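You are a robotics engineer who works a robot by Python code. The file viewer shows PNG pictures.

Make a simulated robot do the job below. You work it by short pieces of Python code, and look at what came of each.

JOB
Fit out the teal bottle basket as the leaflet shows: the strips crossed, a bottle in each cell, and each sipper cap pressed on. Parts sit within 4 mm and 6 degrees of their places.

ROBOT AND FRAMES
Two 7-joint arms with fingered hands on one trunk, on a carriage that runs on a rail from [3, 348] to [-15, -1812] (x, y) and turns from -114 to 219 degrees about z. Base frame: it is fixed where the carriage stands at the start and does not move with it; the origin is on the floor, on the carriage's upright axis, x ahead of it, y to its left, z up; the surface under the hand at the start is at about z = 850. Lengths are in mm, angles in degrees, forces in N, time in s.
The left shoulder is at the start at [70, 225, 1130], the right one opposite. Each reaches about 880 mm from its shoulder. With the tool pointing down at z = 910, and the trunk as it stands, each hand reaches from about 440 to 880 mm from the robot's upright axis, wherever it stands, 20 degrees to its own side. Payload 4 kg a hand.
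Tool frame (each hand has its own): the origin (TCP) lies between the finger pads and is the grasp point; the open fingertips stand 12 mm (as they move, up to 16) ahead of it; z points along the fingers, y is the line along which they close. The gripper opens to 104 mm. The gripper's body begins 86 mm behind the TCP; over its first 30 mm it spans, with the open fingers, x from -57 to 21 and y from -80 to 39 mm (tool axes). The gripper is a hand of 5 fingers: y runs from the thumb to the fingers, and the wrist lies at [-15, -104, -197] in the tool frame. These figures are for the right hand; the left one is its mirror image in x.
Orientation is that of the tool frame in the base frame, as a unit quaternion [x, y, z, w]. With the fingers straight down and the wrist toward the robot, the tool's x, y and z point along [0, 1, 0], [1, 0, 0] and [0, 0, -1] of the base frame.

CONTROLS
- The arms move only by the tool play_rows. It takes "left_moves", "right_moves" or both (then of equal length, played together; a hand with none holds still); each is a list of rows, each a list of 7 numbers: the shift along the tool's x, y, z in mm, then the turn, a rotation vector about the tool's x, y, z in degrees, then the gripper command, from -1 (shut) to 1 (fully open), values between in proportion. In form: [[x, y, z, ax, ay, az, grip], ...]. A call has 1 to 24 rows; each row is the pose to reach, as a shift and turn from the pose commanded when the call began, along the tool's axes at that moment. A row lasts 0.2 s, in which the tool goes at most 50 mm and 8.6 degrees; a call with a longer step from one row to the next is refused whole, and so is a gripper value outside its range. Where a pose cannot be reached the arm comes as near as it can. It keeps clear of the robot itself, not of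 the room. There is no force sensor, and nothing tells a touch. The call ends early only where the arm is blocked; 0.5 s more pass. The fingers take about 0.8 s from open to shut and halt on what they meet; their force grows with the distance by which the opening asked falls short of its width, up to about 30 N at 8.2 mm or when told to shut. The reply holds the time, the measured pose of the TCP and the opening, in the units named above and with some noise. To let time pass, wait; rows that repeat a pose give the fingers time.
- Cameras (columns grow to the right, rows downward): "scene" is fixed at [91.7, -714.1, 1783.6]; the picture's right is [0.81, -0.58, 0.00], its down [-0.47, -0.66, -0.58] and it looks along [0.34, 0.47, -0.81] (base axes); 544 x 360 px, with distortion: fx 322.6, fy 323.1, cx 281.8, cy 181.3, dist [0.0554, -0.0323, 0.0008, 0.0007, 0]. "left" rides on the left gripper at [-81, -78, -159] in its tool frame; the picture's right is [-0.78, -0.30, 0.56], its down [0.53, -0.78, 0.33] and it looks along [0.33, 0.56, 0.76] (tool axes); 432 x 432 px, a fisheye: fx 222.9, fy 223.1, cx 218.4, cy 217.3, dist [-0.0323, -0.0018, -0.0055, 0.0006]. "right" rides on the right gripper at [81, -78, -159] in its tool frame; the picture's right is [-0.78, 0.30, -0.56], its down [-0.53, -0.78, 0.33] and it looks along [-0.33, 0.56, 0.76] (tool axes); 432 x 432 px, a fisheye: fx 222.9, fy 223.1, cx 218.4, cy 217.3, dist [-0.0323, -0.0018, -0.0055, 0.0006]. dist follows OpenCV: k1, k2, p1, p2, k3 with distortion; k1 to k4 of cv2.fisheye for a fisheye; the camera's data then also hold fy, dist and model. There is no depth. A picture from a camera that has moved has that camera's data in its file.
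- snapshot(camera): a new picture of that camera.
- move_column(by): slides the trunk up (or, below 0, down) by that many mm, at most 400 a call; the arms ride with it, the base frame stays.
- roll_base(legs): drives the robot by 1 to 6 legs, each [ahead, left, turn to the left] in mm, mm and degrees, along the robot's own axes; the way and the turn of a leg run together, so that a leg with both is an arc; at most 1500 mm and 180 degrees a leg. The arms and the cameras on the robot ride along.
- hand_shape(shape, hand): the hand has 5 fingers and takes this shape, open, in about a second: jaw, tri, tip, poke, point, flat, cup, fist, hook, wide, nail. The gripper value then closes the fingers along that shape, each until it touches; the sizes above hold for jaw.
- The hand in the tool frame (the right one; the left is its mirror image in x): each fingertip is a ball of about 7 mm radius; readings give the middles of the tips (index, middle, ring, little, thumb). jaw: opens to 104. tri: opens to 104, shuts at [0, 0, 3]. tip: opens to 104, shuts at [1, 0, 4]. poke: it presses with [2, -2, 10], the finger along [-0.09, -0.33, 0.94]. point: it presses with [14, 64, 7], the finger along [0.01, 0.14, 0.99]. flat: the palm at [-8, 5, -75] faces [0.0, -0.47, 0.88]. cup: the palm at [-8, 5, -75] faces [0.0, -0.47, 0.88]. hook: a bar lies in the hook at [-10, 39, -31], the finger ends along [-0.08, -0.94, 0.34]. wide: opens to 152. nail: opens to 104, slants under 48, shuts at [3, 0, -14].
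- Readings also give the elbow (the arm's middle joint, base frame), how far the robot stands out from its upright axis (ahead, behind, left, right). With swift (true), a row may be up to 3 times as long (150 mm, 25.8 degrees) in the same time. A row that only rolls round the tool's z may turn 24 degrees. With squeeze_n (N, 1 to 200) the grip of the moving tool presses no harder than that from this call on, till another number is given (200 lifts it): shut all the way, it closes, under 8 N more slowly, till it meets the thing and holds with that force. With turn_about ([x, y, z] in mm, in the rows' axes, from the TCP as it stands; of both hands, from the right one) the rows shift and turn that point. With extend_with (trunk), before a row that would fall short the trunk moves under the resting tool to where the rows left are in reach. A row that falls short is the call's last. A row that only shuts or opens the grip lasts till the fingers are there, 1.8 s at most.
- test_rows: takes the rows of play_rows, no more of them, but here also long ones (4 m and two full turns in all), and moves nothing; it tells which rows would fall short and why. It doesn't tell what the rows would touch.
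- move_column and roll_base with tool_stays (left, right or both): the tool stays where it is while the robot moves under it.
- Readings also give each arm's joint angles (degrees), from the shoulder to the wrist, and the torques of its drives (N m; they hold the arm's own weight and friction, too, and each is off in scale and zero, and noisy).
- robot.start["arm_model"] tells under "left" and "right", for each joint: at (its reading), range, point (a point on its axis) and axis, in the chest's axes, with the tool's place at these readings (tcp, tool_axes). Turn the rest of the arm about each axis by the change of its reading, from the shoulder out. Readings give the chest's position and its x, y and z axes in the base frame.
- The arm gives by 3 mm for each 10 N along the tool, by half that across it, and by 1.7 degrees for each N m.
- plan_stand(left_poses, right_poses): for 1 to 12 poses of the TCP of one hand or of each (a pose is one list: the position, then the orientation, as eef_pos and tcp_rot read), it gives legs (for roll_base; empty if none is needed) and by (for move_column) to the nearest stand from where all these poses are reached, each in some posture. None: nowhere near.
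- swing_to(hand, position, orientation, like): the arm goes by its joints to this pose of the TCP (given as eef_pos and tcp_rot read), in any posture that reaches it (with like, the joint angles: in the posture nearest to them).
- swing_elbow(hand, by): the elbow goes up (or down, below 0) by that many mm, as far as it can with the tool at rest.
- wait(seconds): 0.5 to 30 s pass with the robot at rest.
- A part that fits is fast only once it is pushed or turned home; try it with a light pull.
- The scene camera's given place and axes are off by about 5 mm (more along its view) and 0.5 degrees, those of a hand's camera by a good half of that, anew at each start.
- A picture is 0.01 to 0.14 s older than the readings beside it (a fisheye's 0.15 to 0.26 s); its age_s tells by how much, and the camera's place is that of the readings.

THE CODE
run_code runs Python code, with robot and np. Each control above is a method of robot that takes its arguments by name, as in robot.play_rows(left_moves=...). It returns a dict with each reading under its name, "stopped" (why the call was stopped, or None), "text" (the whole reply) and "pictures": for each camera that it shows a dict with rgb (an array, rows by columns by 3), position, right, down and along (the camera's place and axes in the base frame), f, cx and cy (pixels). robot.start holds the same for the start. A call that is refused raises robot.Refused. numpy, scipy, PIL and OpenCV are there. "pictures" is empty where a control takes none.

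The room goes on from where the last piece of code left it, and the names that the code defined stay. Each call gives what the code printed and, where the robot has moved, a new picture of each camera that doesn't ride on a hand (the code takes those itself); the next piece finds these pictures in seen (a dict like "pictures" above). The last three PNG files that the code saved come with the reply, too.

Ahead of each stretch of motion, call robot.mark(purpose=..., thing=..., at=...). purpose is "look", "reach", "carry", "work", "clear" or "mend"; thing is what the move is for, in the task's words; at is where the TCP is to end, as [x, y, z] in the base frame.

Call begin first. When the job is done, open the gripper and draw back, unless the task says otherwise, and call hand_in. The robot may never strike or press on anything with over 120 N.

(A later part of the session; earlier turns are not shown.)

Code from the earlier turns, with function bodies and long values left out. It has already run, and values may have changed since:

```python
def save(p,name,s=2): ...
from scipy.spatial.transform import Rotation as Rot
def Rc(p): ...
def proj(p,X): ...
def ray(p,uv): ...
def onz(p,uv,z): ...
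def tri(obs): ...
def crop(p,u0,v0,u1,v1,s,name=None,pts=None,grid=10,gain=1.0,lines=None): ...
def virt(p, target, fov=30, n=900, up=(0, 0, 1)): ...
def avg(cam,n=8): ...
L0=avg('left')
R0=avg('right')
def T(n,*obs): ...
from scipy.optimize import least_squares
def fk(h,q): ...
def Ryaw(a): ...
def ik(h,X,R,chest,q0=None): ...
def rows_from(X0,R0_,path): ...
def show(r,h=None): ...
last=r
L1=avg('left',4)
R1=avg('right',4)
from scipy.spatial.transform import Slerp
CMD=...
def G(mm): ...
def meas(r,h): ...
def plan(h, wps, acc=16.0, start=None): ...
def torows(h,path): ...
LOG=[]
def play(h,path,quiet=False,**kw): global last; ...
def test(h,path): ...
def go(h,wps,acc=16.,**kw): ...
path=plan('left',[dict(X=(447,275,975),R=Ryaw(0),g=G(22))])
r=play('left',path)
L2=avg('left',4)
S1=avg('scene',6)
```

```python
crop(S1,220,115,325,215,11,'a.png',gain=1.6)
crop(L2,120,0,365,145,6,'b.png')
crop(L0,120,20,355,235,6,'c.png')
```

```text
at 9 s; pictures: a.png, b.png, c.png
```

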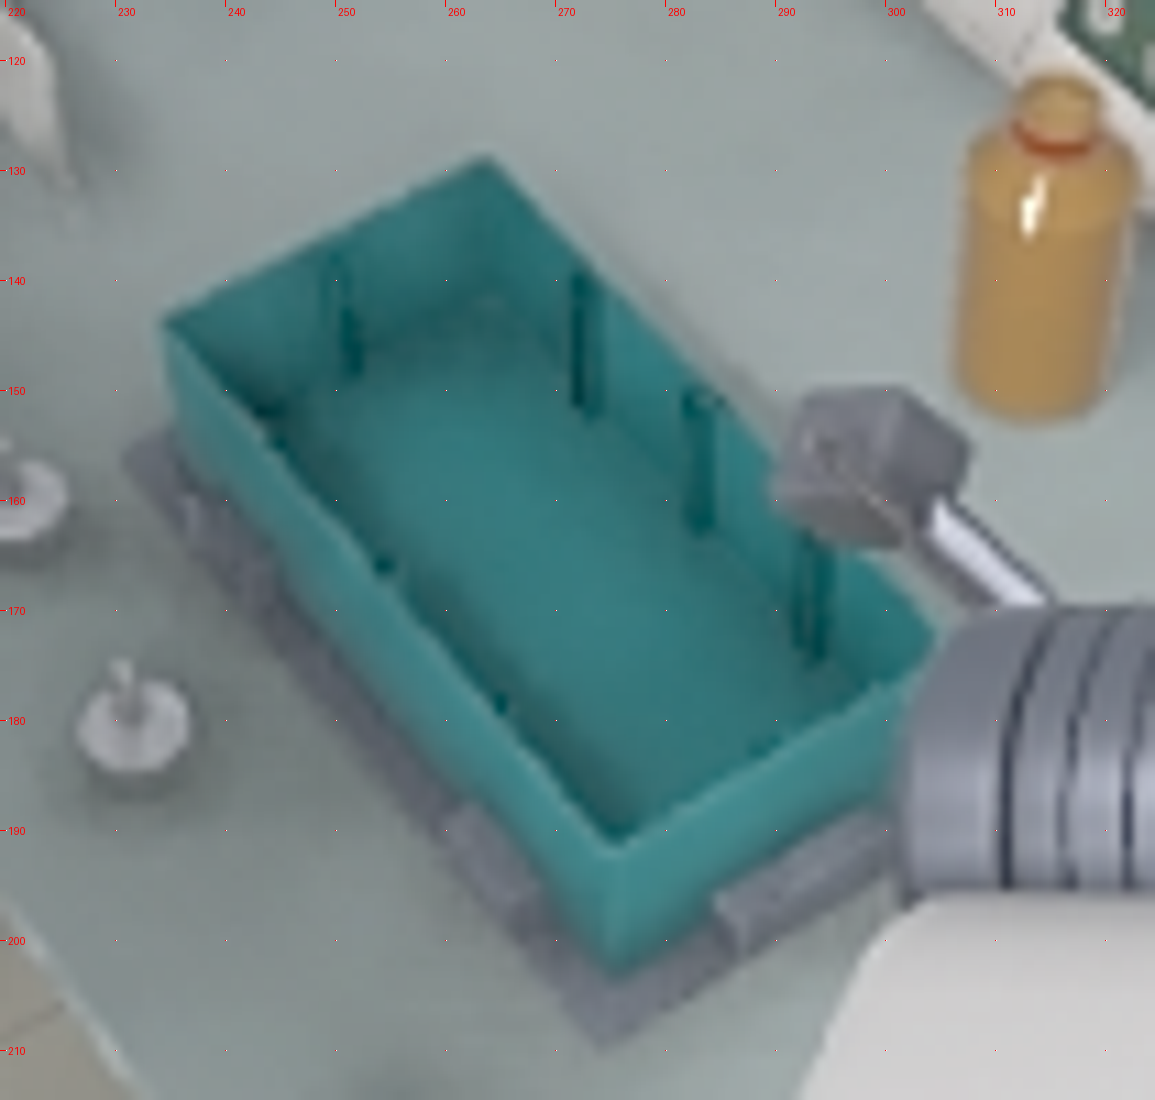

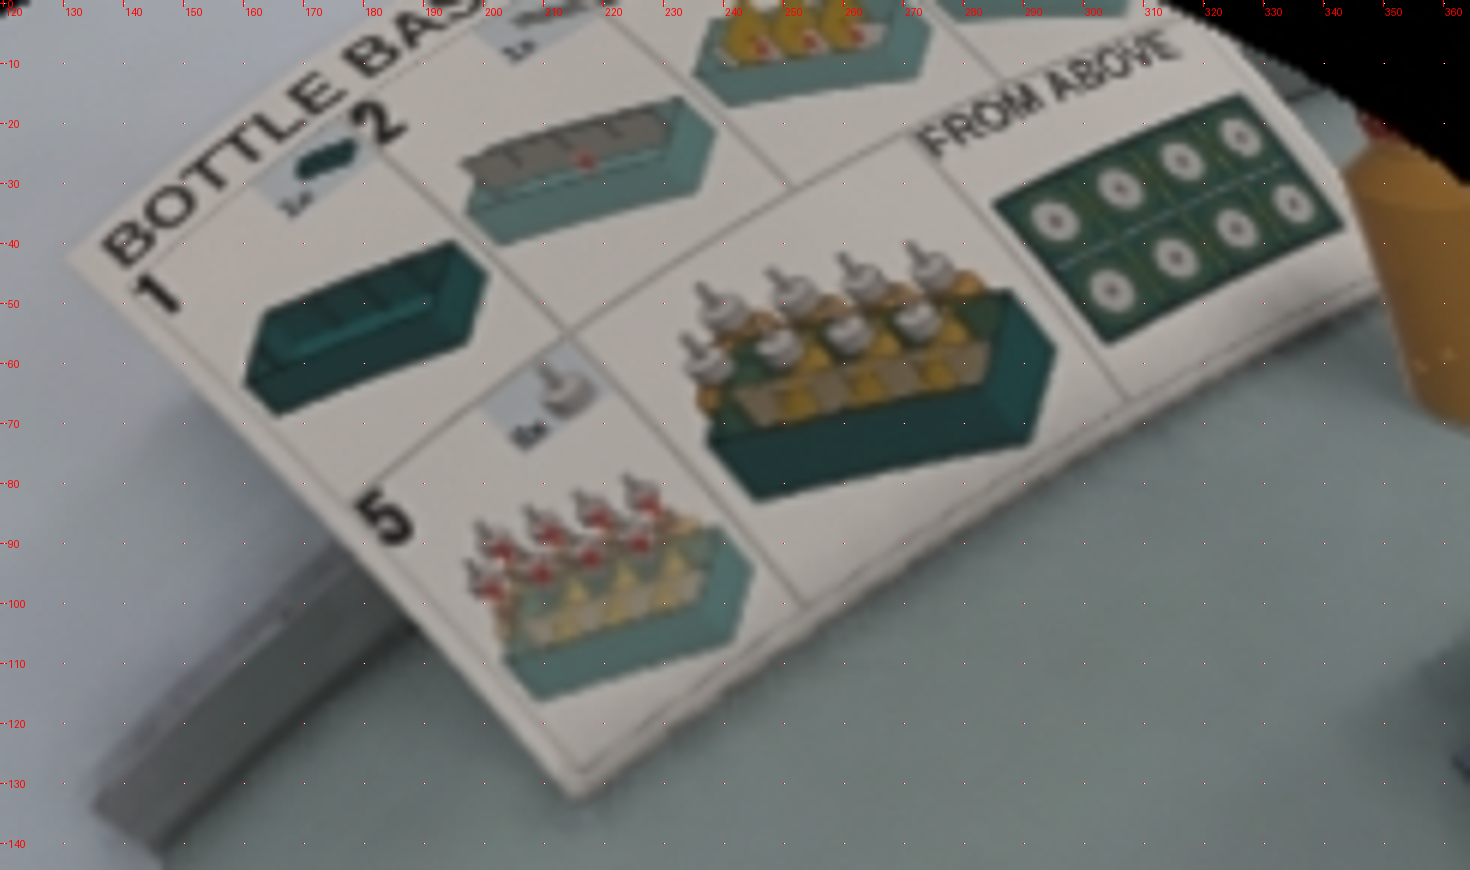

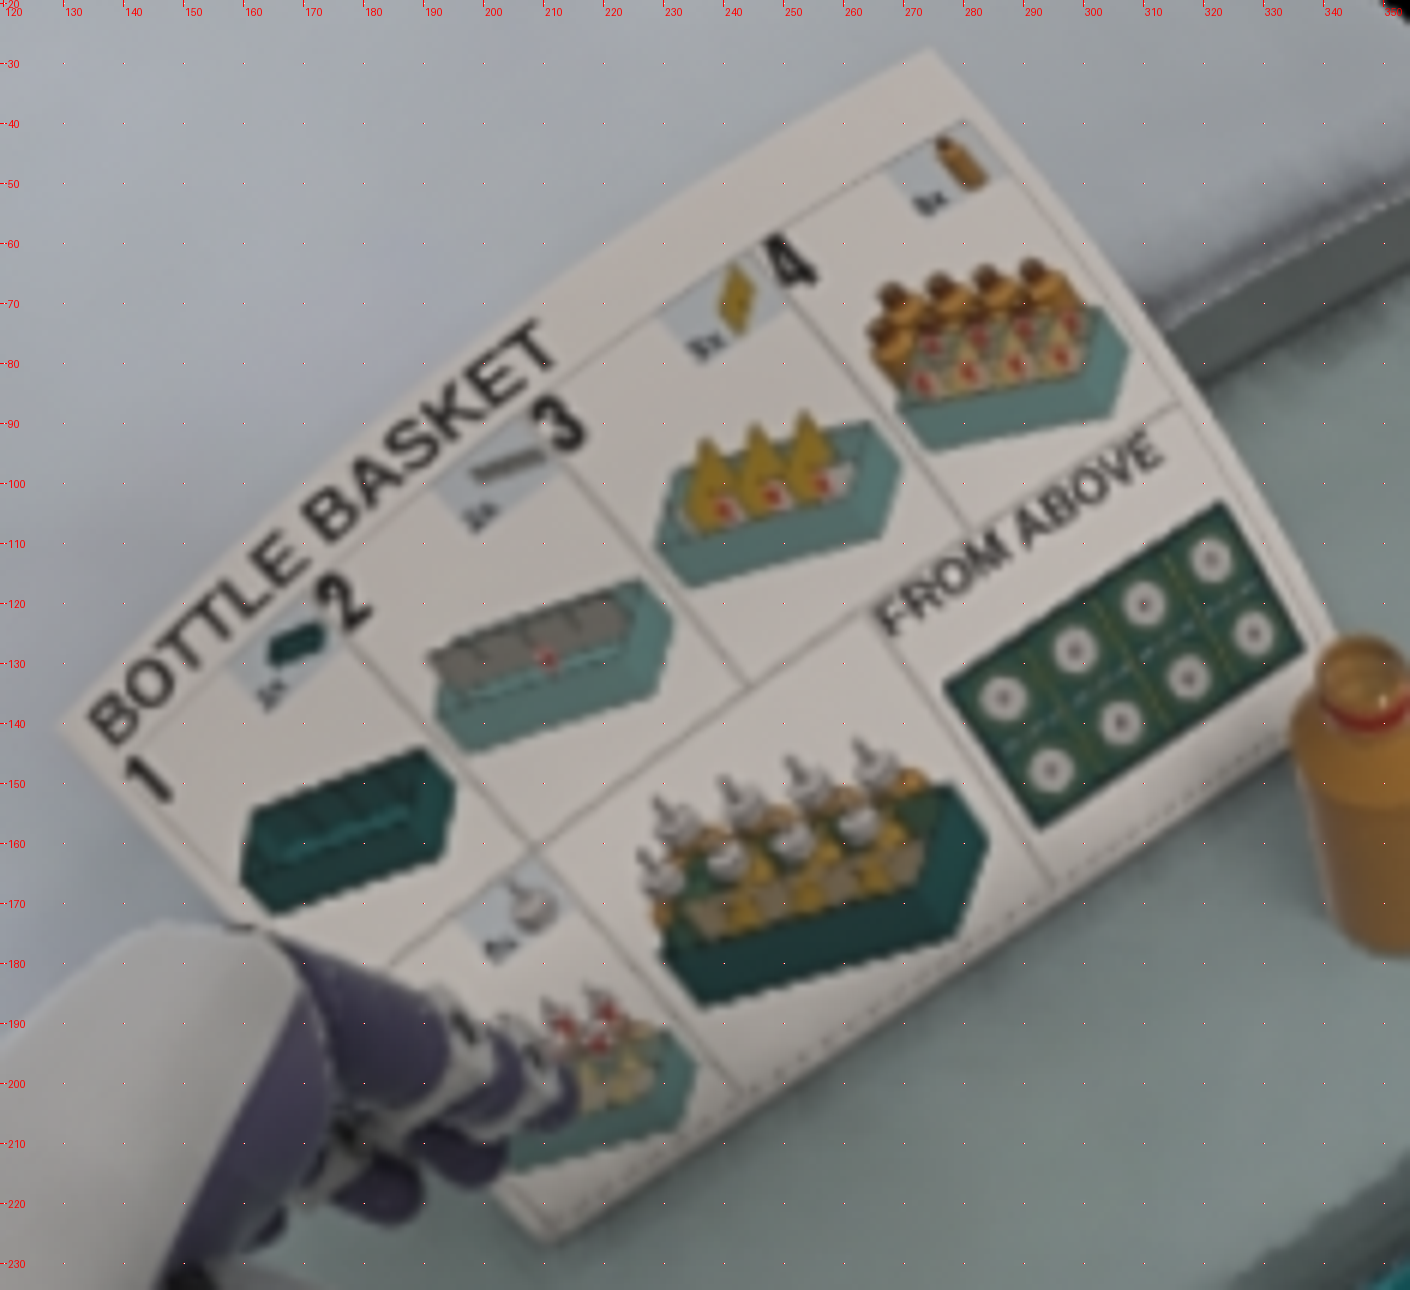

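```python
V={'S':('scene',S1),'L0':('left',L0),'L2':('left',L2),'R0':('right',R0),'R1':('right',R1)}
# mean of the repeated readings for the start pose
MOUNT={c:np.zeros(6) for c in ['scene','left','right']}
DV={}
def corr(p,cam,dv=None,m=None):
    m=(MOUNT[cam] if m is None else m)+(0 if dv is None else dv)
    M=Rc(p);q=dict(p);q['position']=p['position']+m[:3]@M
    M2=Rot.from_rotvec(np.radians(m[3:])).as_matrix().T@M
    q['right'],q['down'],q['along']=M2;return q
def view(n): return corr(V[n][1],V[n][0],DV.get(n))
OBS={}
def ob(name,**kw): OBS.setdefault(name,{}).update({k:np.array(v,float) for k,v in kw.items()})
ob('kFL',L0=(334.3,243.6),R0=(21.7,125.7),S=(263.7,128.4),L2=(371.4,92.7))
ob('kNL',L0=(368.8,311.8),S=(234,143.6))
ob('kFR',R0=(103.2,188.8),S=(304.8,172))
ob('kNR',R0=(64.5,246.2),S=(275.3,192))
ob('rib1t',L0=(365.5,224.5),R0=(36.2,139.8),L2=(397.8,81.3),S=(273,139.5))
ob('rib2t',L0=(393,204),R0=(55.3,154.8),S=(283.2,150.6))
ob('rib3t',L0=(415.8,185),R0=(77.5,171.2))
ob('pFR',S=(311.3,187),R0=(109.5,202.5))
ob('pNL',S=(230.3,155.8),L0=(361.5,321),L2=(428.3,203.3))
ob('pNR',S=(274.5,210),R0=(70,266.3))
ob('pFL',L0=(327,249.3),L2=(361.5,126.3))
ob('gTL',S=(193.8,85.8),L0=(184.2,364.6),L2=(173.5,301.7))
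ob('gTR',S=(223.6,119.3),L0=(290,332.3),L2=(350.5,198.3))
ob('gs1',L0=(261.7,343.3),L2=(304.5,229.3))
ob('gs2',L0=(231.2,353),L2=(252.6,260))
ob('y1L',S=(193,96.5),L0=(211.3,374.4),L2=(217.7,309.7))
ob('y1R',S=(207.7,113.3),L0=(264.5,361),L2=(316.2,260.2))
ob('y2L',S=(185.3,100),L0=(216.8,388.2),L2=(226.9,337.4))
ob('y2R',S=(199.8,117.5),L0=(270.5,377.3),L2=(331,291.3))
ob('y3L',S=(177,103.2),L0=(221.5,402),L2=(236.7,365.3))
ob('y3R',S=(191.3,121.3),L0=(276.3,392.8),L2=(345.6,322.2))
ob('b1',S=(315.6,124),R0=(103.3,99.3),L0=(347,132.8))
ob('b2',S=(345,158.5),R0=(162.6,151.5))
ob('b3',S=(334.2,182.2),R0=(163,197.6))
ob('b4',S=(314.9,199.3),R0=(147.8,246.8))
ob('b5',S=(388.4,181.8),R0=(227.2,179.2))
ob('b8',S=(363.6,277),R0=(255.8,330.4))
ob('c1',S=(366.3,223.3),R0=(200.6,237));ob('c2',S=(339.9,236),R0=(179.2,270));ob('c4',S=(306.8,271.7),R0=(164.2,340.8))
ob('c6',S=(255.3,221.7),R0=(56.3,301));ob('c8',S=(220.8,160),L0=(372.6,339));ob('c7',S=(231.7,180.5),L0=(420,313.3))
ob('fa1',L0=(286.6,135.7),L2=(295.3,36.2),S=(322.5,108));del OBS['fa1']['S']
ob('fa2',L0=(321.2,112.6),L2=(326.2,22))
ob('fa3',L0=(294.7,147.8),L2=(304.7,47.8))
ob('fa4',L0=(328.3,125.1),L2=(335,33.4))
ob('lTL',L0=(128.5,140.3),L2=(130.3,42.5),S=(305.3,19.5))
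ob('lX',L0=(208,160.3),L2=(214,54.7))
ob('lBL',L0=(211,227),L2=(215,132.8))
PT={};TIPOBS=[];SIG={}
def ba(verbose=True):
    names=[n for n in OBS if len(OBS[n])>=2];vs=[v for v in V if V[v][0]!='scene'];cams=['scene','left','right']
    x0=np.r_[np.concatenate([MOUNT[c] for c in cams]),np.concatenate([DV.get(v,np.zeros(6)) for v in vs]),np.concatenate([PT[n] if n in PT else tri([(view(k),uv) for k,uv in OBS[n].items()])[0] for n in names])]
    idx={v:([i for i,n in enumerate(names) if v in OBS[n]]) for v in V}
    uvs={v:np.array([OBS[names[i]][v] for i in idx[v]]) for v in V}
    sg={v:np.array([SIG.get(names[i],0.6) for i in idx[v]])[:,None] for v in V}
    def f(x,det=False):
        m={c:x[6*i:6*i+6] for i,c in enumerate(cams)};dv={v:x[18+6*i:24+6*i] for i,v in enumerate(vs)};X=x[18+6*len(vs):].reshape(-1,3)
        out=[m['scene']/[4,4,7,.4,.4,.4],m['left']/[2.5,2.5,3,.3,.3,.3],m['right']/[2.5,2.5,3,.3,.3,.3]]+[dv[v]/[.5,.5,.5,.08,.08,.08] for v in vs];D={}
        for v in V:
            if idx[v]:
                e=proj(corr(V[v][1],V[v][0],dv.get(v),m[V[v][0]]),X[idx[v]])-uvs[v];D[v]=e;out.append((e/sg[v]).ravel())
        for cam,p,Xw,uv in TIPOBS: out.append(((proj(corr(p,cam,None,m[cam]),Xw)-uv)/1.0).ravel())
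        return D if det else np.concatenate(out)
    s=least_squares(f,x0,loss='soft_l1',f_scale=2.0);x=s.x
    cov=np.linalg.inv(s.jac.T@s.jac);sd=np.sqrt(np.diag(cov))
    for i,c in enumerate(cams): MOUNT[c]=x[6*i:6*i+6].copy();print(c,MOUNT[c].round(2).tolist(),sd[6*i:6*i+6].round(2).tolist())
    for i,v in enumerate(vs): DV[v]=x[18+6*i:24+6*i].copy()
    for i,n in enumerate(names): PT[n]=x[18+6*len(vs):].reshape(-1,3)[i].copy()
    D=f(x,True)
    for v in D: print(v,len(idx[v]),'rms',round(float(np.sqrt((D[v]**2).mean())),2),[(names[idx[v][j]],D[v][j].round(1).tolist()) for j in range(len(idx[v])) if np.abs(D[v][j]).max()>1.3])
    if verbose:
        for i,n in enumerate(names):
            if not n.startswith('_'): print(n,PT[n],sd[18+6*len(vs):].reshape(-1,3)[i])
ba()
Xm,Rm=meas(last,'left');tp=Xm+np.array(last['left_fingertips'])@Rm.T
crop(L2,185,205,255,300,12,'a.png',gain=1.8,pts=proj(L2,tp[[0,1,4]]))
print(proj(L2,tp[[0,1,4]]),proj(view('L2'),tp[[0,1,4]]))
```

```text
scene [1.12, 0.99, -2.97, 0.14, 0.42, 0.21] [3.33, 3.35, 5.09, 0.19, 0.19, 0.21]
left [-0.15, 1.44, -2.29, 0.13, 0.18, 0.15] [2.14, 2.19, 2.87, 0.19, 0.25, 0.18]
right [-0.18, -1.35, 2.38, 0.09, 0.07, 0.07] [2.21, 2.18, 2.6, 0.25, 0.25, 0.21]
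S 30 rms 0.22 []
L0 27 rms 0.21 []
L2 21 rms 0.15 []
R0 18 rms 0.22 []
kFL [546.7  15.1 924.1] [2.6 2.6 3.1]
kNL [417.6  15.1 923.9] [2.6 2.6 4.3]
kFR [ 533.7 -244.4  943.2] [4.6 3.2 8.2]
kNR [ 415.7 -239.6  922.6] [2.9 3.  7.5]
rib1t [543.1 -48.6 920.5] [2.7 2.6 3.2]
rib2t [ 542.5 -113.3  922. ] [2.8 2.5 3.7]
rib3t [ 541.6 -176.9  923.5] [2.9 2.5 4.2]
pFR [ 560.5 -257.1  849. ] [4.9 3.3 9.2]
pNL [401.9  32.2 849.7] [2.6 2.7 3.5]
pNR [ 398.9 -256.   848.7] [3.  3.  7.8]
pFL [564.   30.7 848.9] [3.  2.9 4. ]
gTL [451.9 393.8 919.6] [3.1 5.1 5.3]
gTR [449.3 145.6 923. ] [2.6 2.6 3.3]
gs1 [450.7 203.5 918.8] [2.7 2.7 3.8]
gs2 [451.1 268.1 920.7] [2.8 3.  4.3]
y1L [417.  327.6 923.7] [2.8 3.9 5. ]
y1R [415.8 208.1 922.5] [2.6 2.6 3.7]
y2L [383.2 329.7 920.5] [2.6 4.2 5.5]
y2R [381.6 208.8 921.4] [2.5 2.6 3.8]
y3L [348.4 329.4 921.5] [2.7 4.3 5.7]
y3R [347.6 208.1 922.7] [2.5 2.6 3.9]
b1 [ 680.8 -117.1  974. ] [3.3 2.6 3.6]
b2 [ 658.1 -294.5  971.1] [5.5 2.8 6.3]
b3 [ 570.3 -343.6  970.3] [4.3 2.5 6. ]
b4 [ 477.4 -359.8  975.4] [3.2 2.4 5.4]
b5 [ 702.1 -442.1  971.8] [5.  2.9 5.3]
b8 [ 428.2 -611.3  975.1] [3.1 3.4 4.7]
c1 [ 605.3 -477.2  863.8] [4.4 3.1 6.4]
c2 [ 508.1 -460.5  861.9] [3.6 2.9 6.2]
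c4 [ 352.6 -488.2  860.4] [3.  2.9 5.8]
c6 [ 322.8 -261.9  858.2] [2.7 2.8 6.9]
c8 [358.7  24.9 864.2] [2.8 2.7 4.6]
c7 [344.3 -78.7 863.5] [2.8 2.7 4.3]
fa1 [801.3 -32.9 924.2] [4.7 3.3 4.4]
fa2 [ 799.  -134.4  925.7] [5.1 3.8 4.8]
fa3 [783.5 -32.7 895.4] [4.5 3.3 4.5]
fa4 [ 782.4 -134.3  895.5] [4.9 3.8 4.9]
lTL [ 915.4  251.7 1113.4] [4.6 3.6 3.5]
lX [834.3 142.8 974.2] [4.7 3.2 4. ]
lBL [765.2 253.1 851.9] [4.7 3.5 4.8]
[[225.1 238.8]
 [210.9 247.7]
 [228.7 271.7]] [[224.3 237.3]
 [210.3 246.2]
 [227.9 269.8]]
at 9 s; pictures: a.png
```

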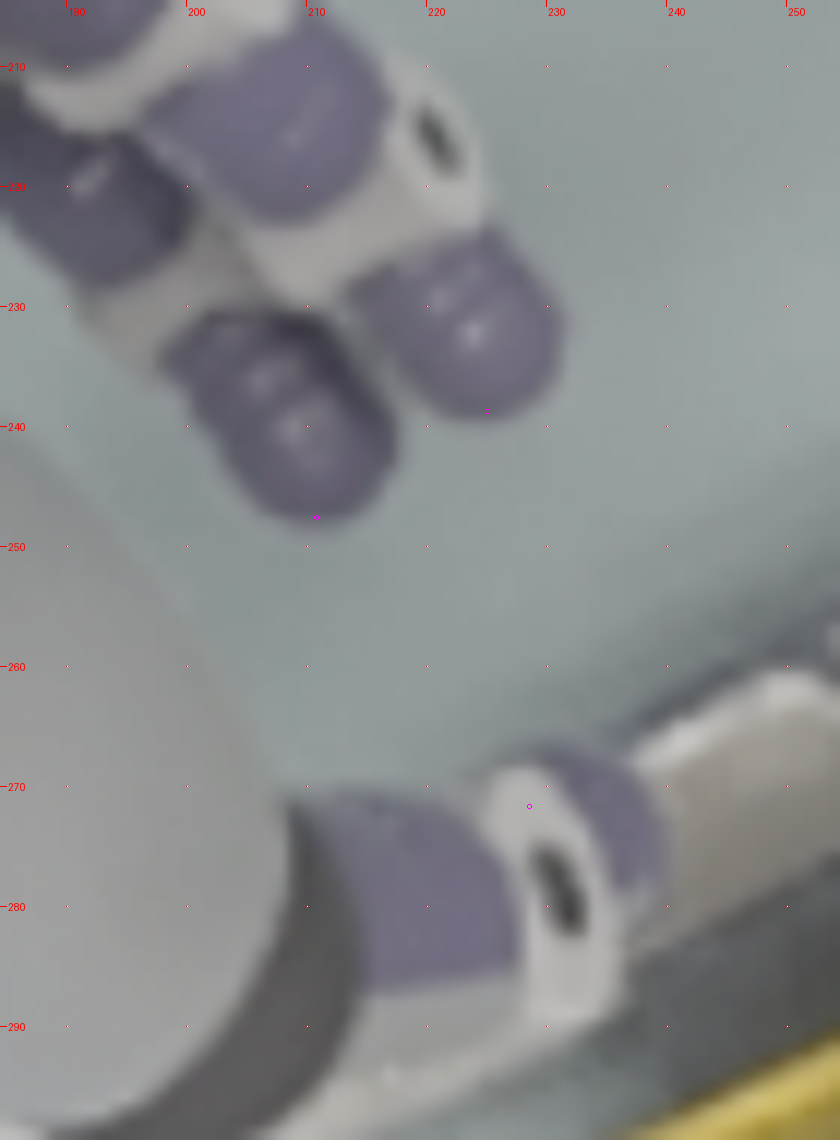

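```python
Xm,Rm=meas(robot.start,'left');tp=Xm+np.array(robot.start['left_fingertips'])@Rm.T
crop(L0,165,175,275,335,7,'a.png',gain=1.8,pts=proj(L0,tp))
print(proj(L0,tp))
Xm,Rm=meas(robot.start,'right');tp=Xm+np.array(robot.start['right_fingertips'])@Rm.T
crop(R1,165,175,275,345,7,'b.png',gain=1.8,pts=proj(R0,tp))
print(proj(R0,tp))
q=avg('left',2);crop(q,185,205,255,300,12,'c.png',gain=1.8)
print(robot.test_rows(left_moves=[[0,0,0,0,0,0,G(22)]])['text'],CMD['left'][0])
```

```text
[[209.8 205.1]
 [197.5 212.8]
 [183.3 219.6]
 [161.6 225. ]
 [245.3 319.7]]
[[225.5 204.2]
 [238.3 212.6]
 [251.7 220.6]
 [274.2 223.2]
 [190.2 319.4]]
every row is in reach
left fingertips at the last pose, as now bent (base frame): [[461.0, 267.0, 972.0], [462.0, 284.0, 972.0], [440.0, 300.0, 1031.0], [439.0, 311.0, 1038.0], [433.0, 274.0, 973.0]] [447. 275. 975.]
at 9 s; pictures: scene, a.png, b.png, c.png
```

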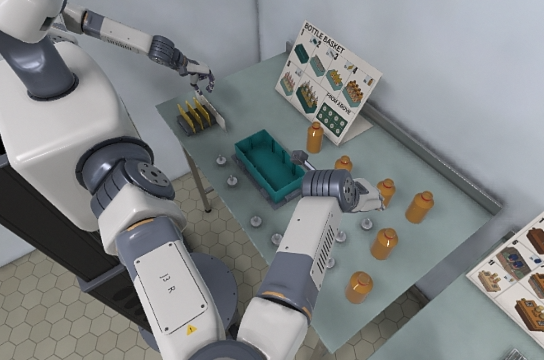

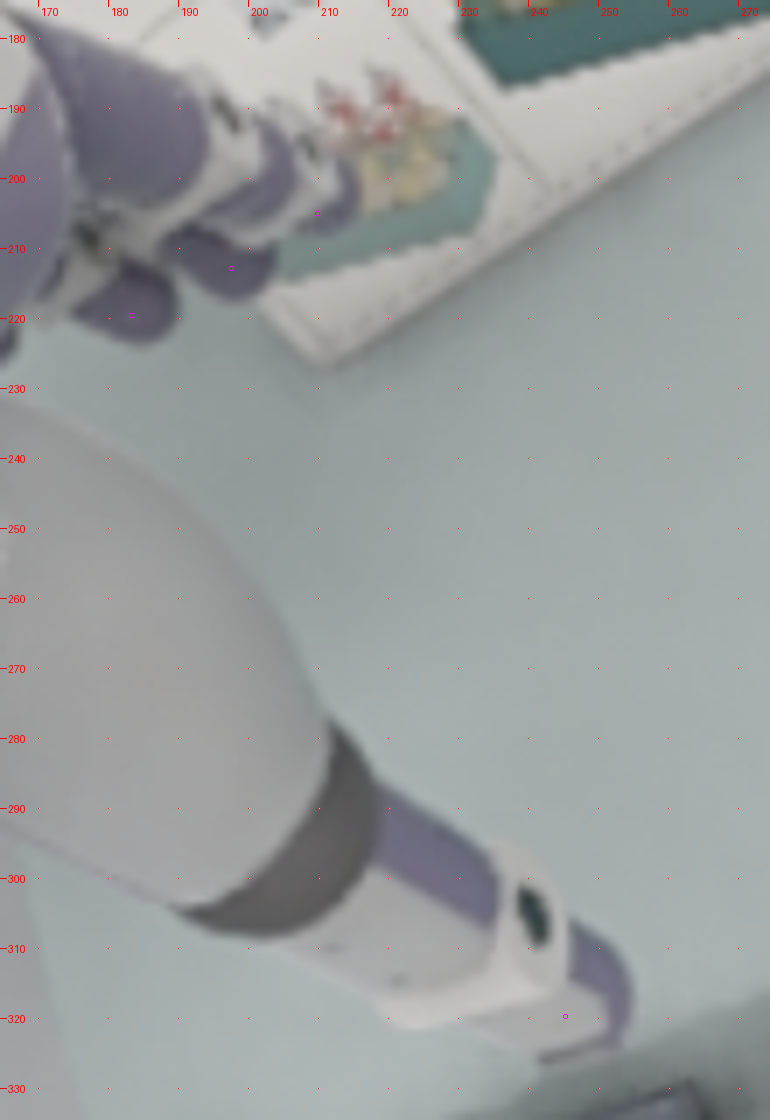

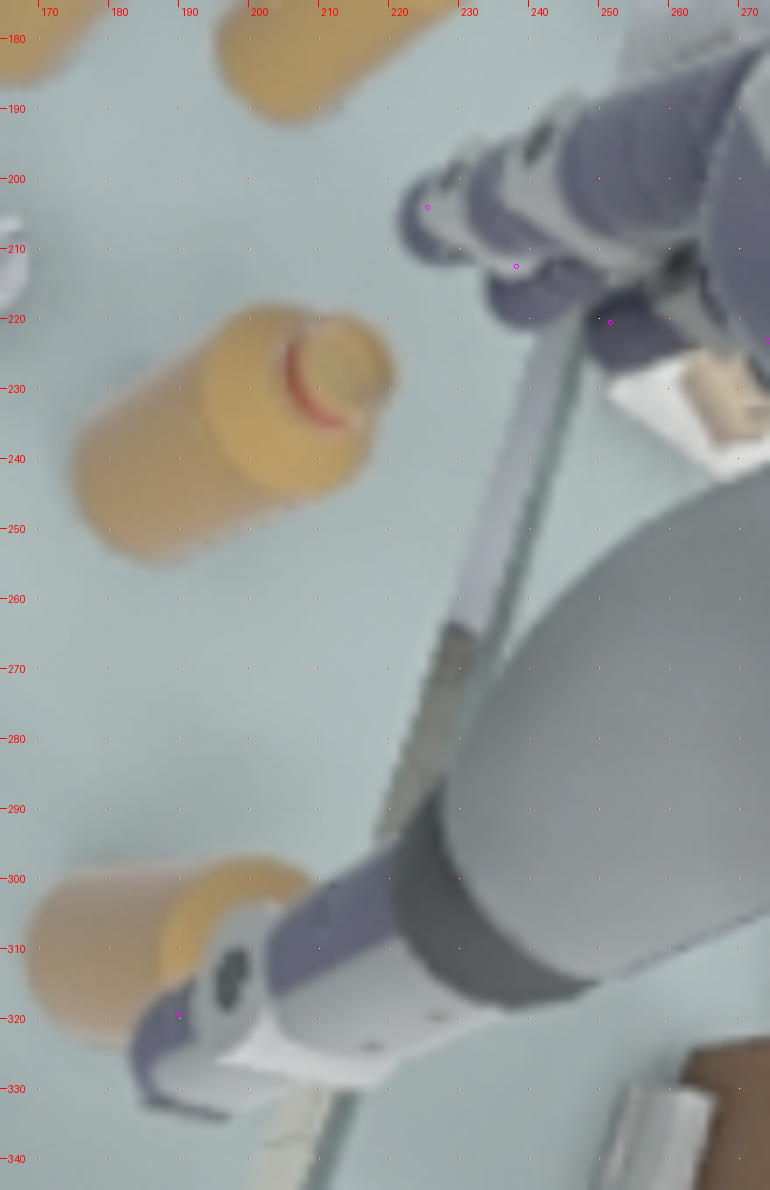

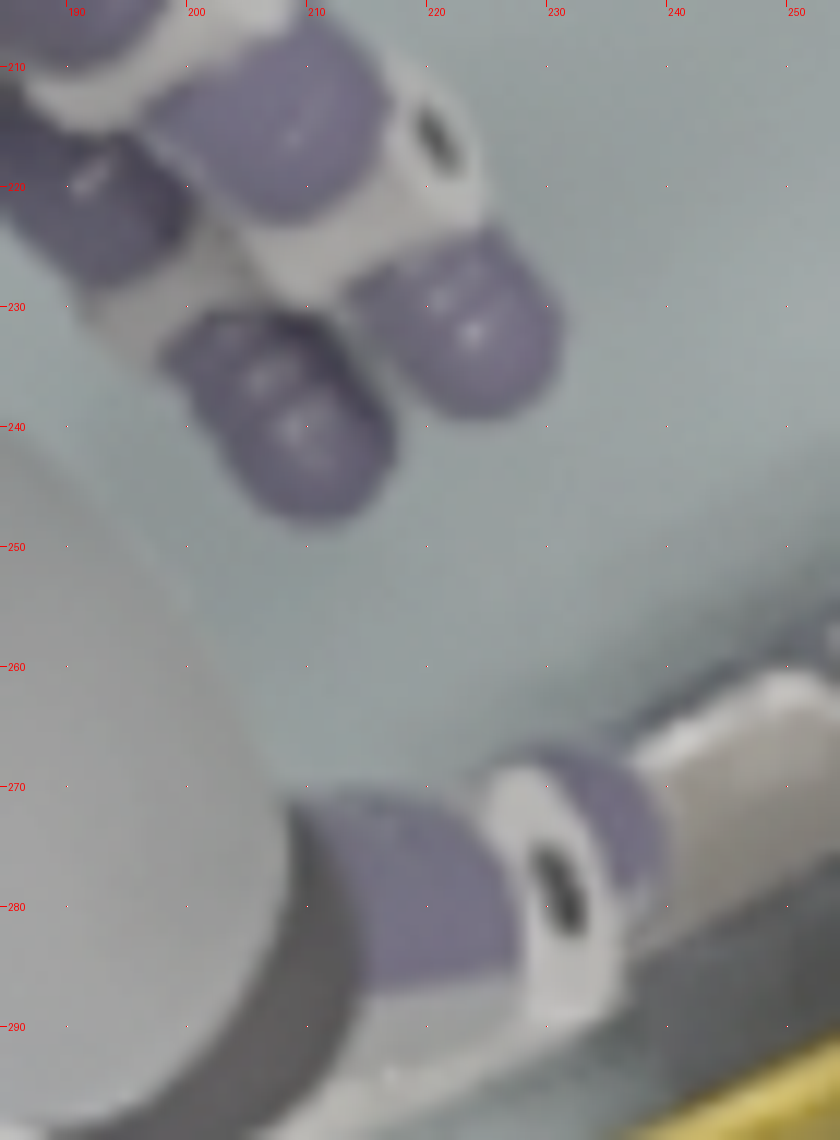

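```python
TIPOBS.clear()
Xm,Rm=meas(robot.start,'left');tp=Xm+np.array(robot.start['left_fingertips'])@Rm.T
TIPOBS.append(('left',L0,tp[:3],np.array([(209.3,201.8),(197.5,210.5),(183.3,217)])))
Xm,Rm=meas(robot.start,'right');tp=Xm+np.array(robot.start['right_fingertips'])@Rm.T
TIPOBS.append(('right',R0,tp[:3],np.array([(227.7,205.8),(240.3,215),(254,221.8)])))
del OBS['kFR']['S']
ba()
```

```text
scene [0.73, 1.0, -2.16, 0.13, 0.36, 0.2] [3.27, 3.3, 4.92, 0.17, 0.17, 0.17]
left [-0.28, 3.21, -2.03, 0.09, 0.16, 0.13] [1.09, 0.94, 2.69, 0.19, 0.22, 0.16]
right [-1.89, -1.51, 2.64, 0.08, -0.0, 0.03] [1.16, 1.1, 2.12, 0.24, 0.23, 0.16]
S 29 rms 0.22 []
L0 27 rms 0.21 []
L2 21 rms 0.15 []
R0 17 rms 0.22 []
kFL [545.5  16.5 923.4] [2.1 1.5 2.7]
kNL [416.4  16.4 923.2] [2.  1.6 4.1]
kNR [ 415.  -237.9  921. ] [2.1 2.2 7.1]
rib1t [542.  -47.3 919.8] [2.1 1.6 2.8]
rib2t [ 541.4 -111.9  921.3] [2.3 1.6 3.4]
rib3t [ 540.6 -175.5  923. ] [2.4 1.5 3.8]
pFR [ 559.9 -255.3  847.3] [4.4 2.4 8.8]
pNL [400.7  33.5 849. ] [2.  1.7 3.2]
pNR [ 398.2 -254.3  847. ] [2.2 2.1 7.4]
pFL [562.7  32.1 848.1] [2.4 1.8 3.6]
gTL [450.4 394.9 919.1] [2.5 4.5 5. ]
gTR [448.  146.9 922.3] [1.9 1.5 2.9]
gs1 [449.4 204.8 918.2] [2.  1.5 3.5]
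gs2 [449.7 269.3 920.1] [2.2 2.  4. ]
y1L [415.5 328.7 923.3] [2.1 3.2 4.7]
y1R [414.4 209.4 921.9] [1.9 1.6 3.3]
y2L [381.8 330.7 920.1] [1.9 3.6 5.2]
y2R [380.3 210.  920.9] [1.8 1.6 3.4]
y3L [347.  330.5 921.1] [2.  3.8 5.4]
y3R [346.3 209.3 922.2] [1.8 1.6 3.5]
b1 [ 679.7 -115.7  973.1] [2.9 1.6 3.2]
b2 [ 657.7 -292.7  969.4] [5.1 1.7 5.8]
b3 [ 569.9 -341.9  968.7] [3.7 1.5 5.5]
b4 [ 477.  -358.3  973.8] [2.4 1.4 4.9]
b5 [ 701.9 -440.4  969.9] [4.5 2.1 4.7]
b8 [ 427.9 -610.   973.5] [2.3 2.9 3.9]
c1 [ 605.  -475.6  861.9] [3.8 2.3 5.8]
c2 [ 507.7 -459.   860.1] [2.9 2.2 5.6]
c4 [ 352.1 -486.8  858.7] [2.2 2.3 5.2]
c6 [ 321.9 -260.2  856.6] [1.9 1.9 6.4]
c8 [357.5  26.1 863.6] [2.1 1.8 4.4]
c7 [343.2 -77.5 862.8] [2.2 1.9 4.1]
fa1 [800.2 -31.3 923.3] [4.4 2.2 4. ]
fa2 [ 798.  -132.9  924.7] [4.8 3.  4.4]
fa3 [782.5 -31.2 894.4] [4.2 2.2 4.2]
fa4 [ 781.4 -132.8  894.5] [4.6 3.  4.6]
lTL [ 914.2  253.3 1112.6] [4.4 2.4 2.8]
lX [833.1 144.4 973.3] [4.4 1.9 3.4]
lBL [763.8 254.6 851.2] [4.4 2.4 4.4]
at 9 s; pictures: none, as the robot has not moved
```

```python
robot.mark(purpose='reach',thing='long strip',at=[449,250,909])
r=go('left',[dict(X=(448.3,250,945),R=Ryaw(-0.5),g=G(18),v=25,b=12),dict(X=(448.3,250,909),v=14)])
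print(r['left_fingertips'])
L3=avg('left',3)
def grip(h,g,**kw):
    return play(h,[(CMD[h][0],CMD[h][1],g)],**kw)
crop(L3,130,170,400,400,5,'a.png',gain=1.3,grid=20)
```

```text
left 5 rows t 10.9 at [449.2 251.  907.9] err [ 0.9  1.  -1.1] rot [0.0, 0.0, 0.26] gap 18.2 q [42, 78, -81, 115, 23, -40, 70] 
[[-8.8, 15.8, 3.9], [9.3, 16.0, 4.0], [24.8, -7.3, -55.7], [36.1, -7.2, -61.5], [0.1, -16.6, 3.3]]
at 11 s; pictures: scene, a.png
```

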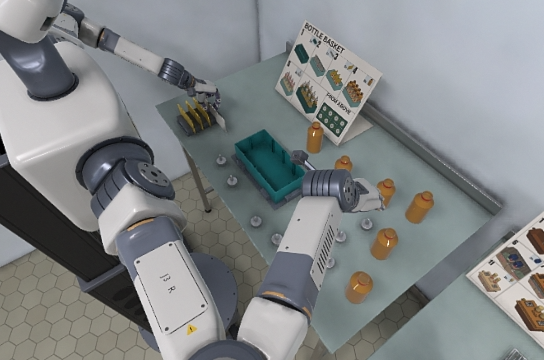

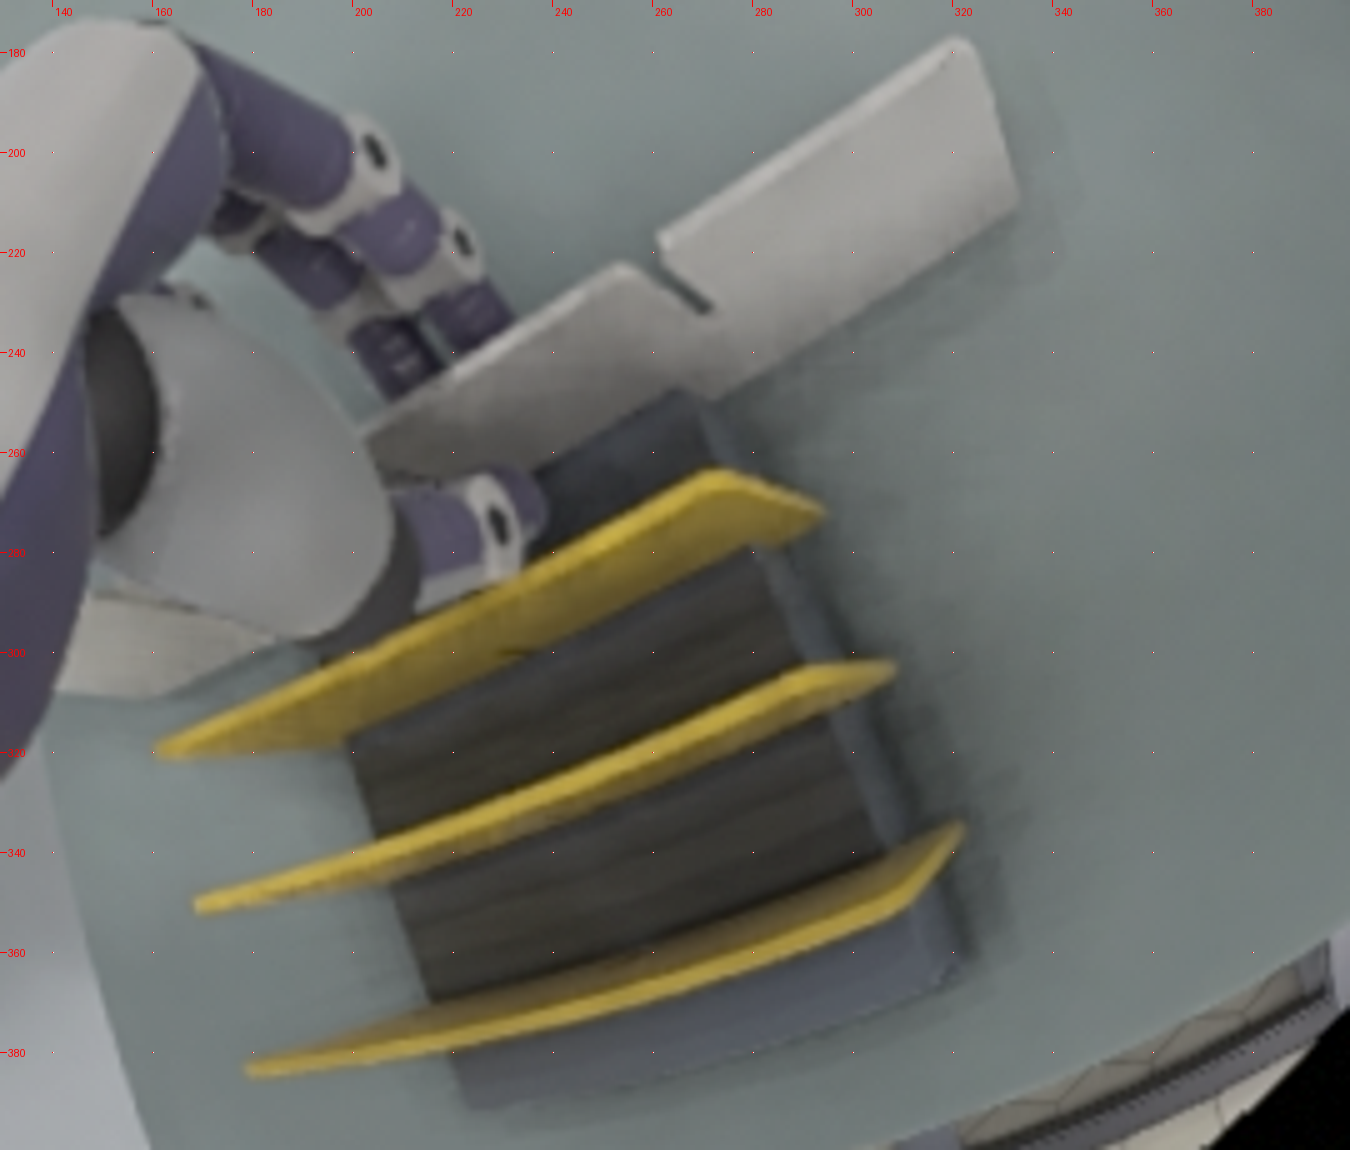

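```python
crop(L3,240,165,345,290,11,'a.png',gain=1.2)
V['L3']=('left',L3)
ob('gs1',L3=(257.5,220.3));ob('gTR',L3=(322,178))
ob('y1L',L3=(160.3,319.4));ob('y2L',L3=(168,350.5));ob('y3L',L3=(178.4,383.6))
ob('y1R',L3=(273.5,264.5));ob('y2R',L3=(289,304.3));ob('y3R',L3=(310,351.2))
ob('gBR',L3=(333.3,210.3),L2=(353.6,219.3))
ob('gBL',L3=(160,309.3),L2=(203,304.7));SIG['gBL']=1.5
ob('y1B',L3=(294.7,272.2),L2=(324.6,268.3),L0=(276.3,354))
ob('y3B',L3=(322.2,334),L2=(347,316.2),L0=(286.3,382))
ba(False)
for n in PT:
    if n[0] in 'gyk': print(n,PT[n])
```

```text
scene [0.38, 0.97, -0.84, 0.17, 0.37, 0.21] [3.25, 3.29, 4.84, 0.17, 0.17, 0.17]
left [0.16, 3.53, -2.47, 0.16, 0.07, 0.11] [1.01, 0.89, 2.75, 0.17, 0.2, 0.16]
right [-1.87, -1.44, 2.43, 0.11, -0.01, 0.07] [1.16, 1.11, 2.07, 0.24, 0.23, 0.16]
S 29 rms 0.26 []
L0 29 rms 0.28 [('gs1', [-1.3, 0.2])]
L2 25 rms 0.32 []
R0 17 rms 0.23 []
L3 12 rms 0.4 []
kFL [545.5  16.5 924.4]
kNL [416.6  16.4 924.1]
kFR [ 533.7 -244.4  943.2]
kNR [ 415.  -237.8  922.3]
gTL [450.5 393.5 920.6]
gTR [448.1 146.1 923.7]
gs1 [449.2 204.4 922.9]
gs2 [449.8 268.6 921.4]
y1L [415.5 329.9 921.5]
y1R [414.2 209.2 920.3]
y2L [382.3 328.4 923.4]
y2R [381.6 209.5 923.4]
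y3L [348.  329.  922.9]
y3R [346.5 208.9 923.4]
gBR [446.5 145.2 861. ]
gBL [446.9 387.6 864.3]
y1B [414.3 208.2 862. ]
y3B [348.3 208.  865.8]
at 11 s; pictures: a.png
```

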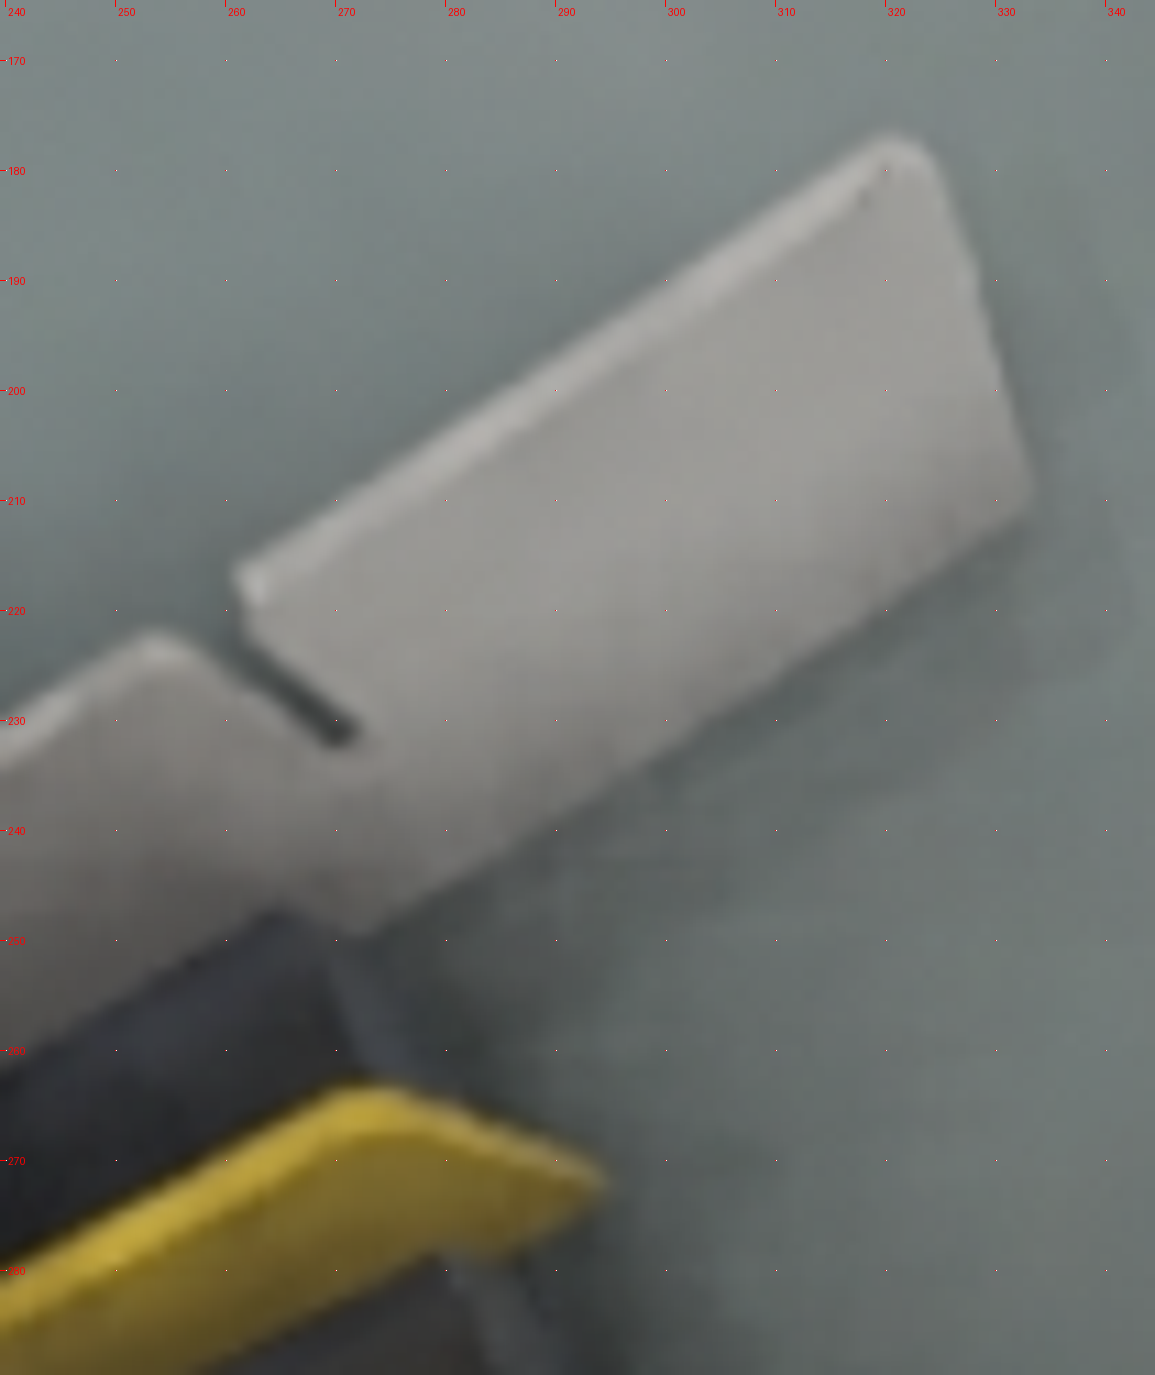

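```python
r=grip('left',-1)
print(r['left_fingertips'])
L4=avg('left',3)
crop(L4,130,170,400,400,5,'a.png',gain=1.3,grid=20)
```

```text
left 1 rows t 12.4 at [449.4 251.2 908.1] err [ 1.1  1.2 -0.9] rot [-0.16, 0.0, 0.01] gap 0.0 q [42, 78, -81, 115, 23, -40, 70] 
[[-8.4, 5.1, 2.5], [8.5, 5.0, 2.1], [25.4, -6.4, -60.2], [35.1, -6.8, -66.9], [-0.1, -7.4, 2.8]]
at 12 s; pictures: scene, a.png
```

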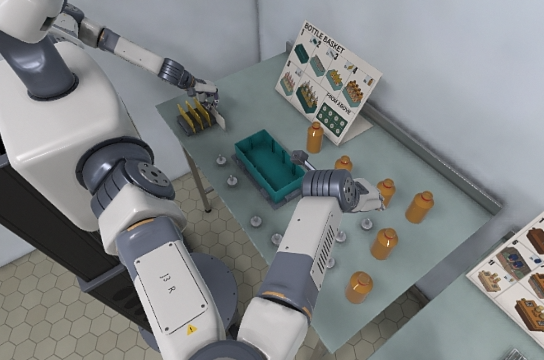

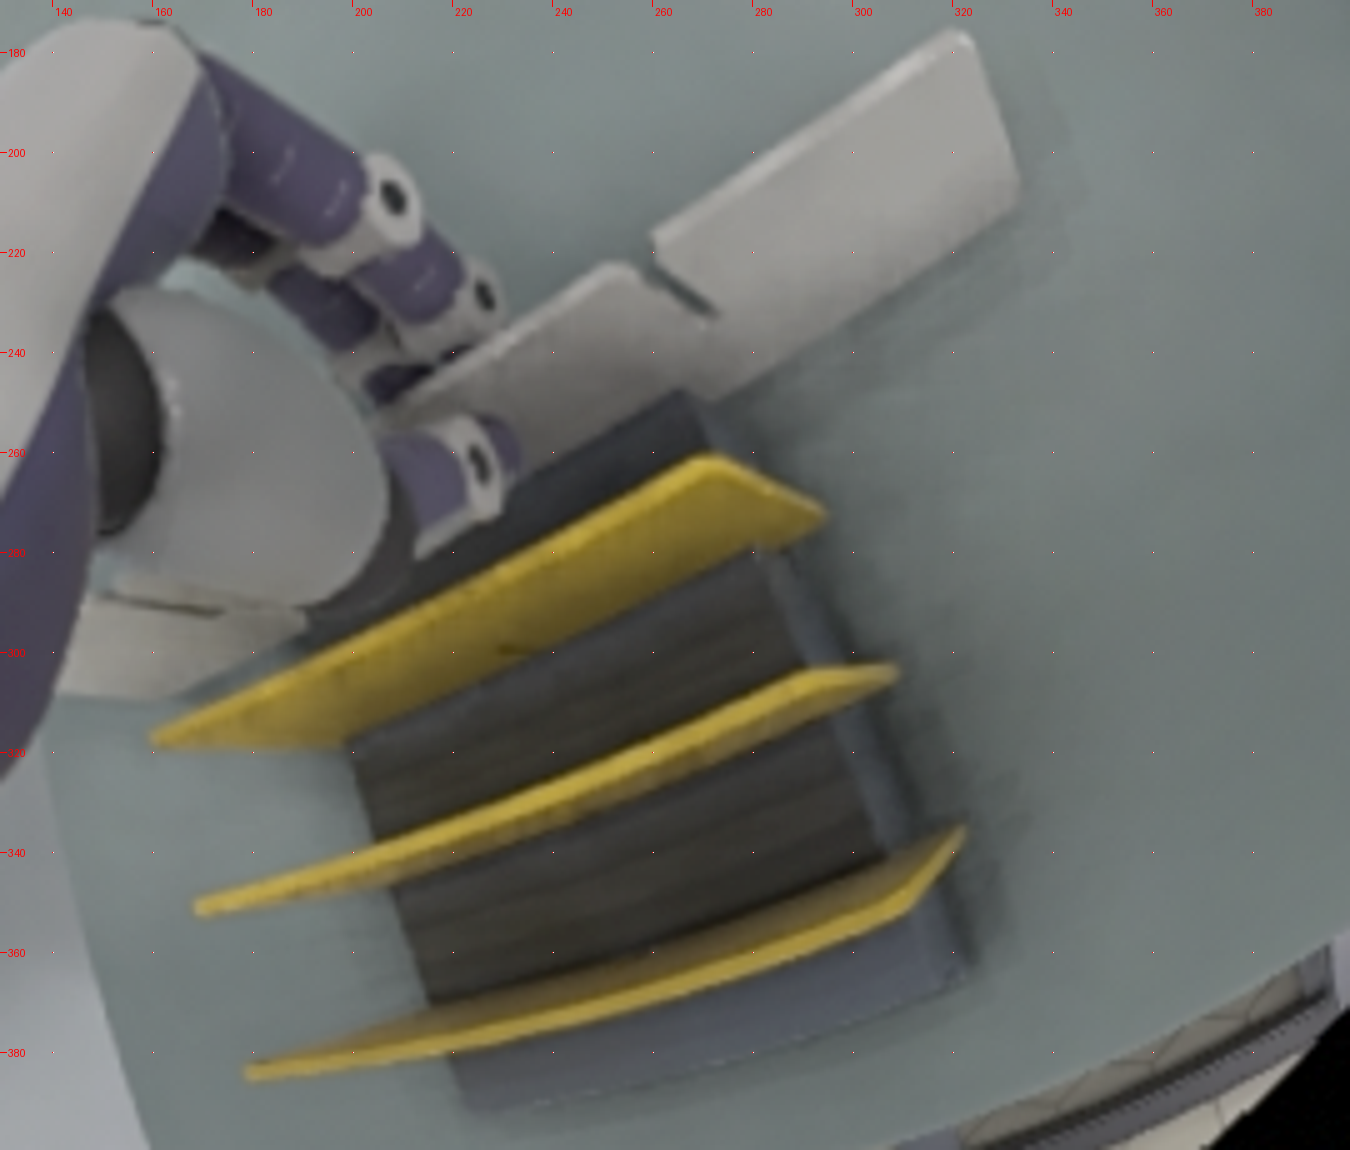

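```python
for n in ['y1L','y1R']: del OBS[n]['L3']
robot.mark(purpose='carry',thing='long strip',at=[481,-129,910])
path=plan('left',[dict(X=(448.3,250,950),v=18),dict(X=(452,245,1005),v=35,b=35),dict(X=(481,-129,992),R=Ryaw(-0.3),v=44)],acc=10)
print(len(path),test('left',path))
r=play('left',path);print(r['left_fingertips'])
L5=avg('left',4);save(L5,'a.png',3)
```

```text
15 every row is in reach
left 15 rows t 15.9 at [ 479.7 -130.2  993.7] err [-1.3 -1.2  1.7] rot [0.0, 0.0, -0.02] gap 0.0 q [59, 19, -83, 111, 24, -94, 84] 
[[-10.1, 3.3, 3.1], [9.5, 4.0, 3.6], [25.4, -3.7, -65.0], [36.9, -5.0, -70.2], [-0.1, -7.4, 2.8]]
at 16 s; pictures: scene, a.png
```

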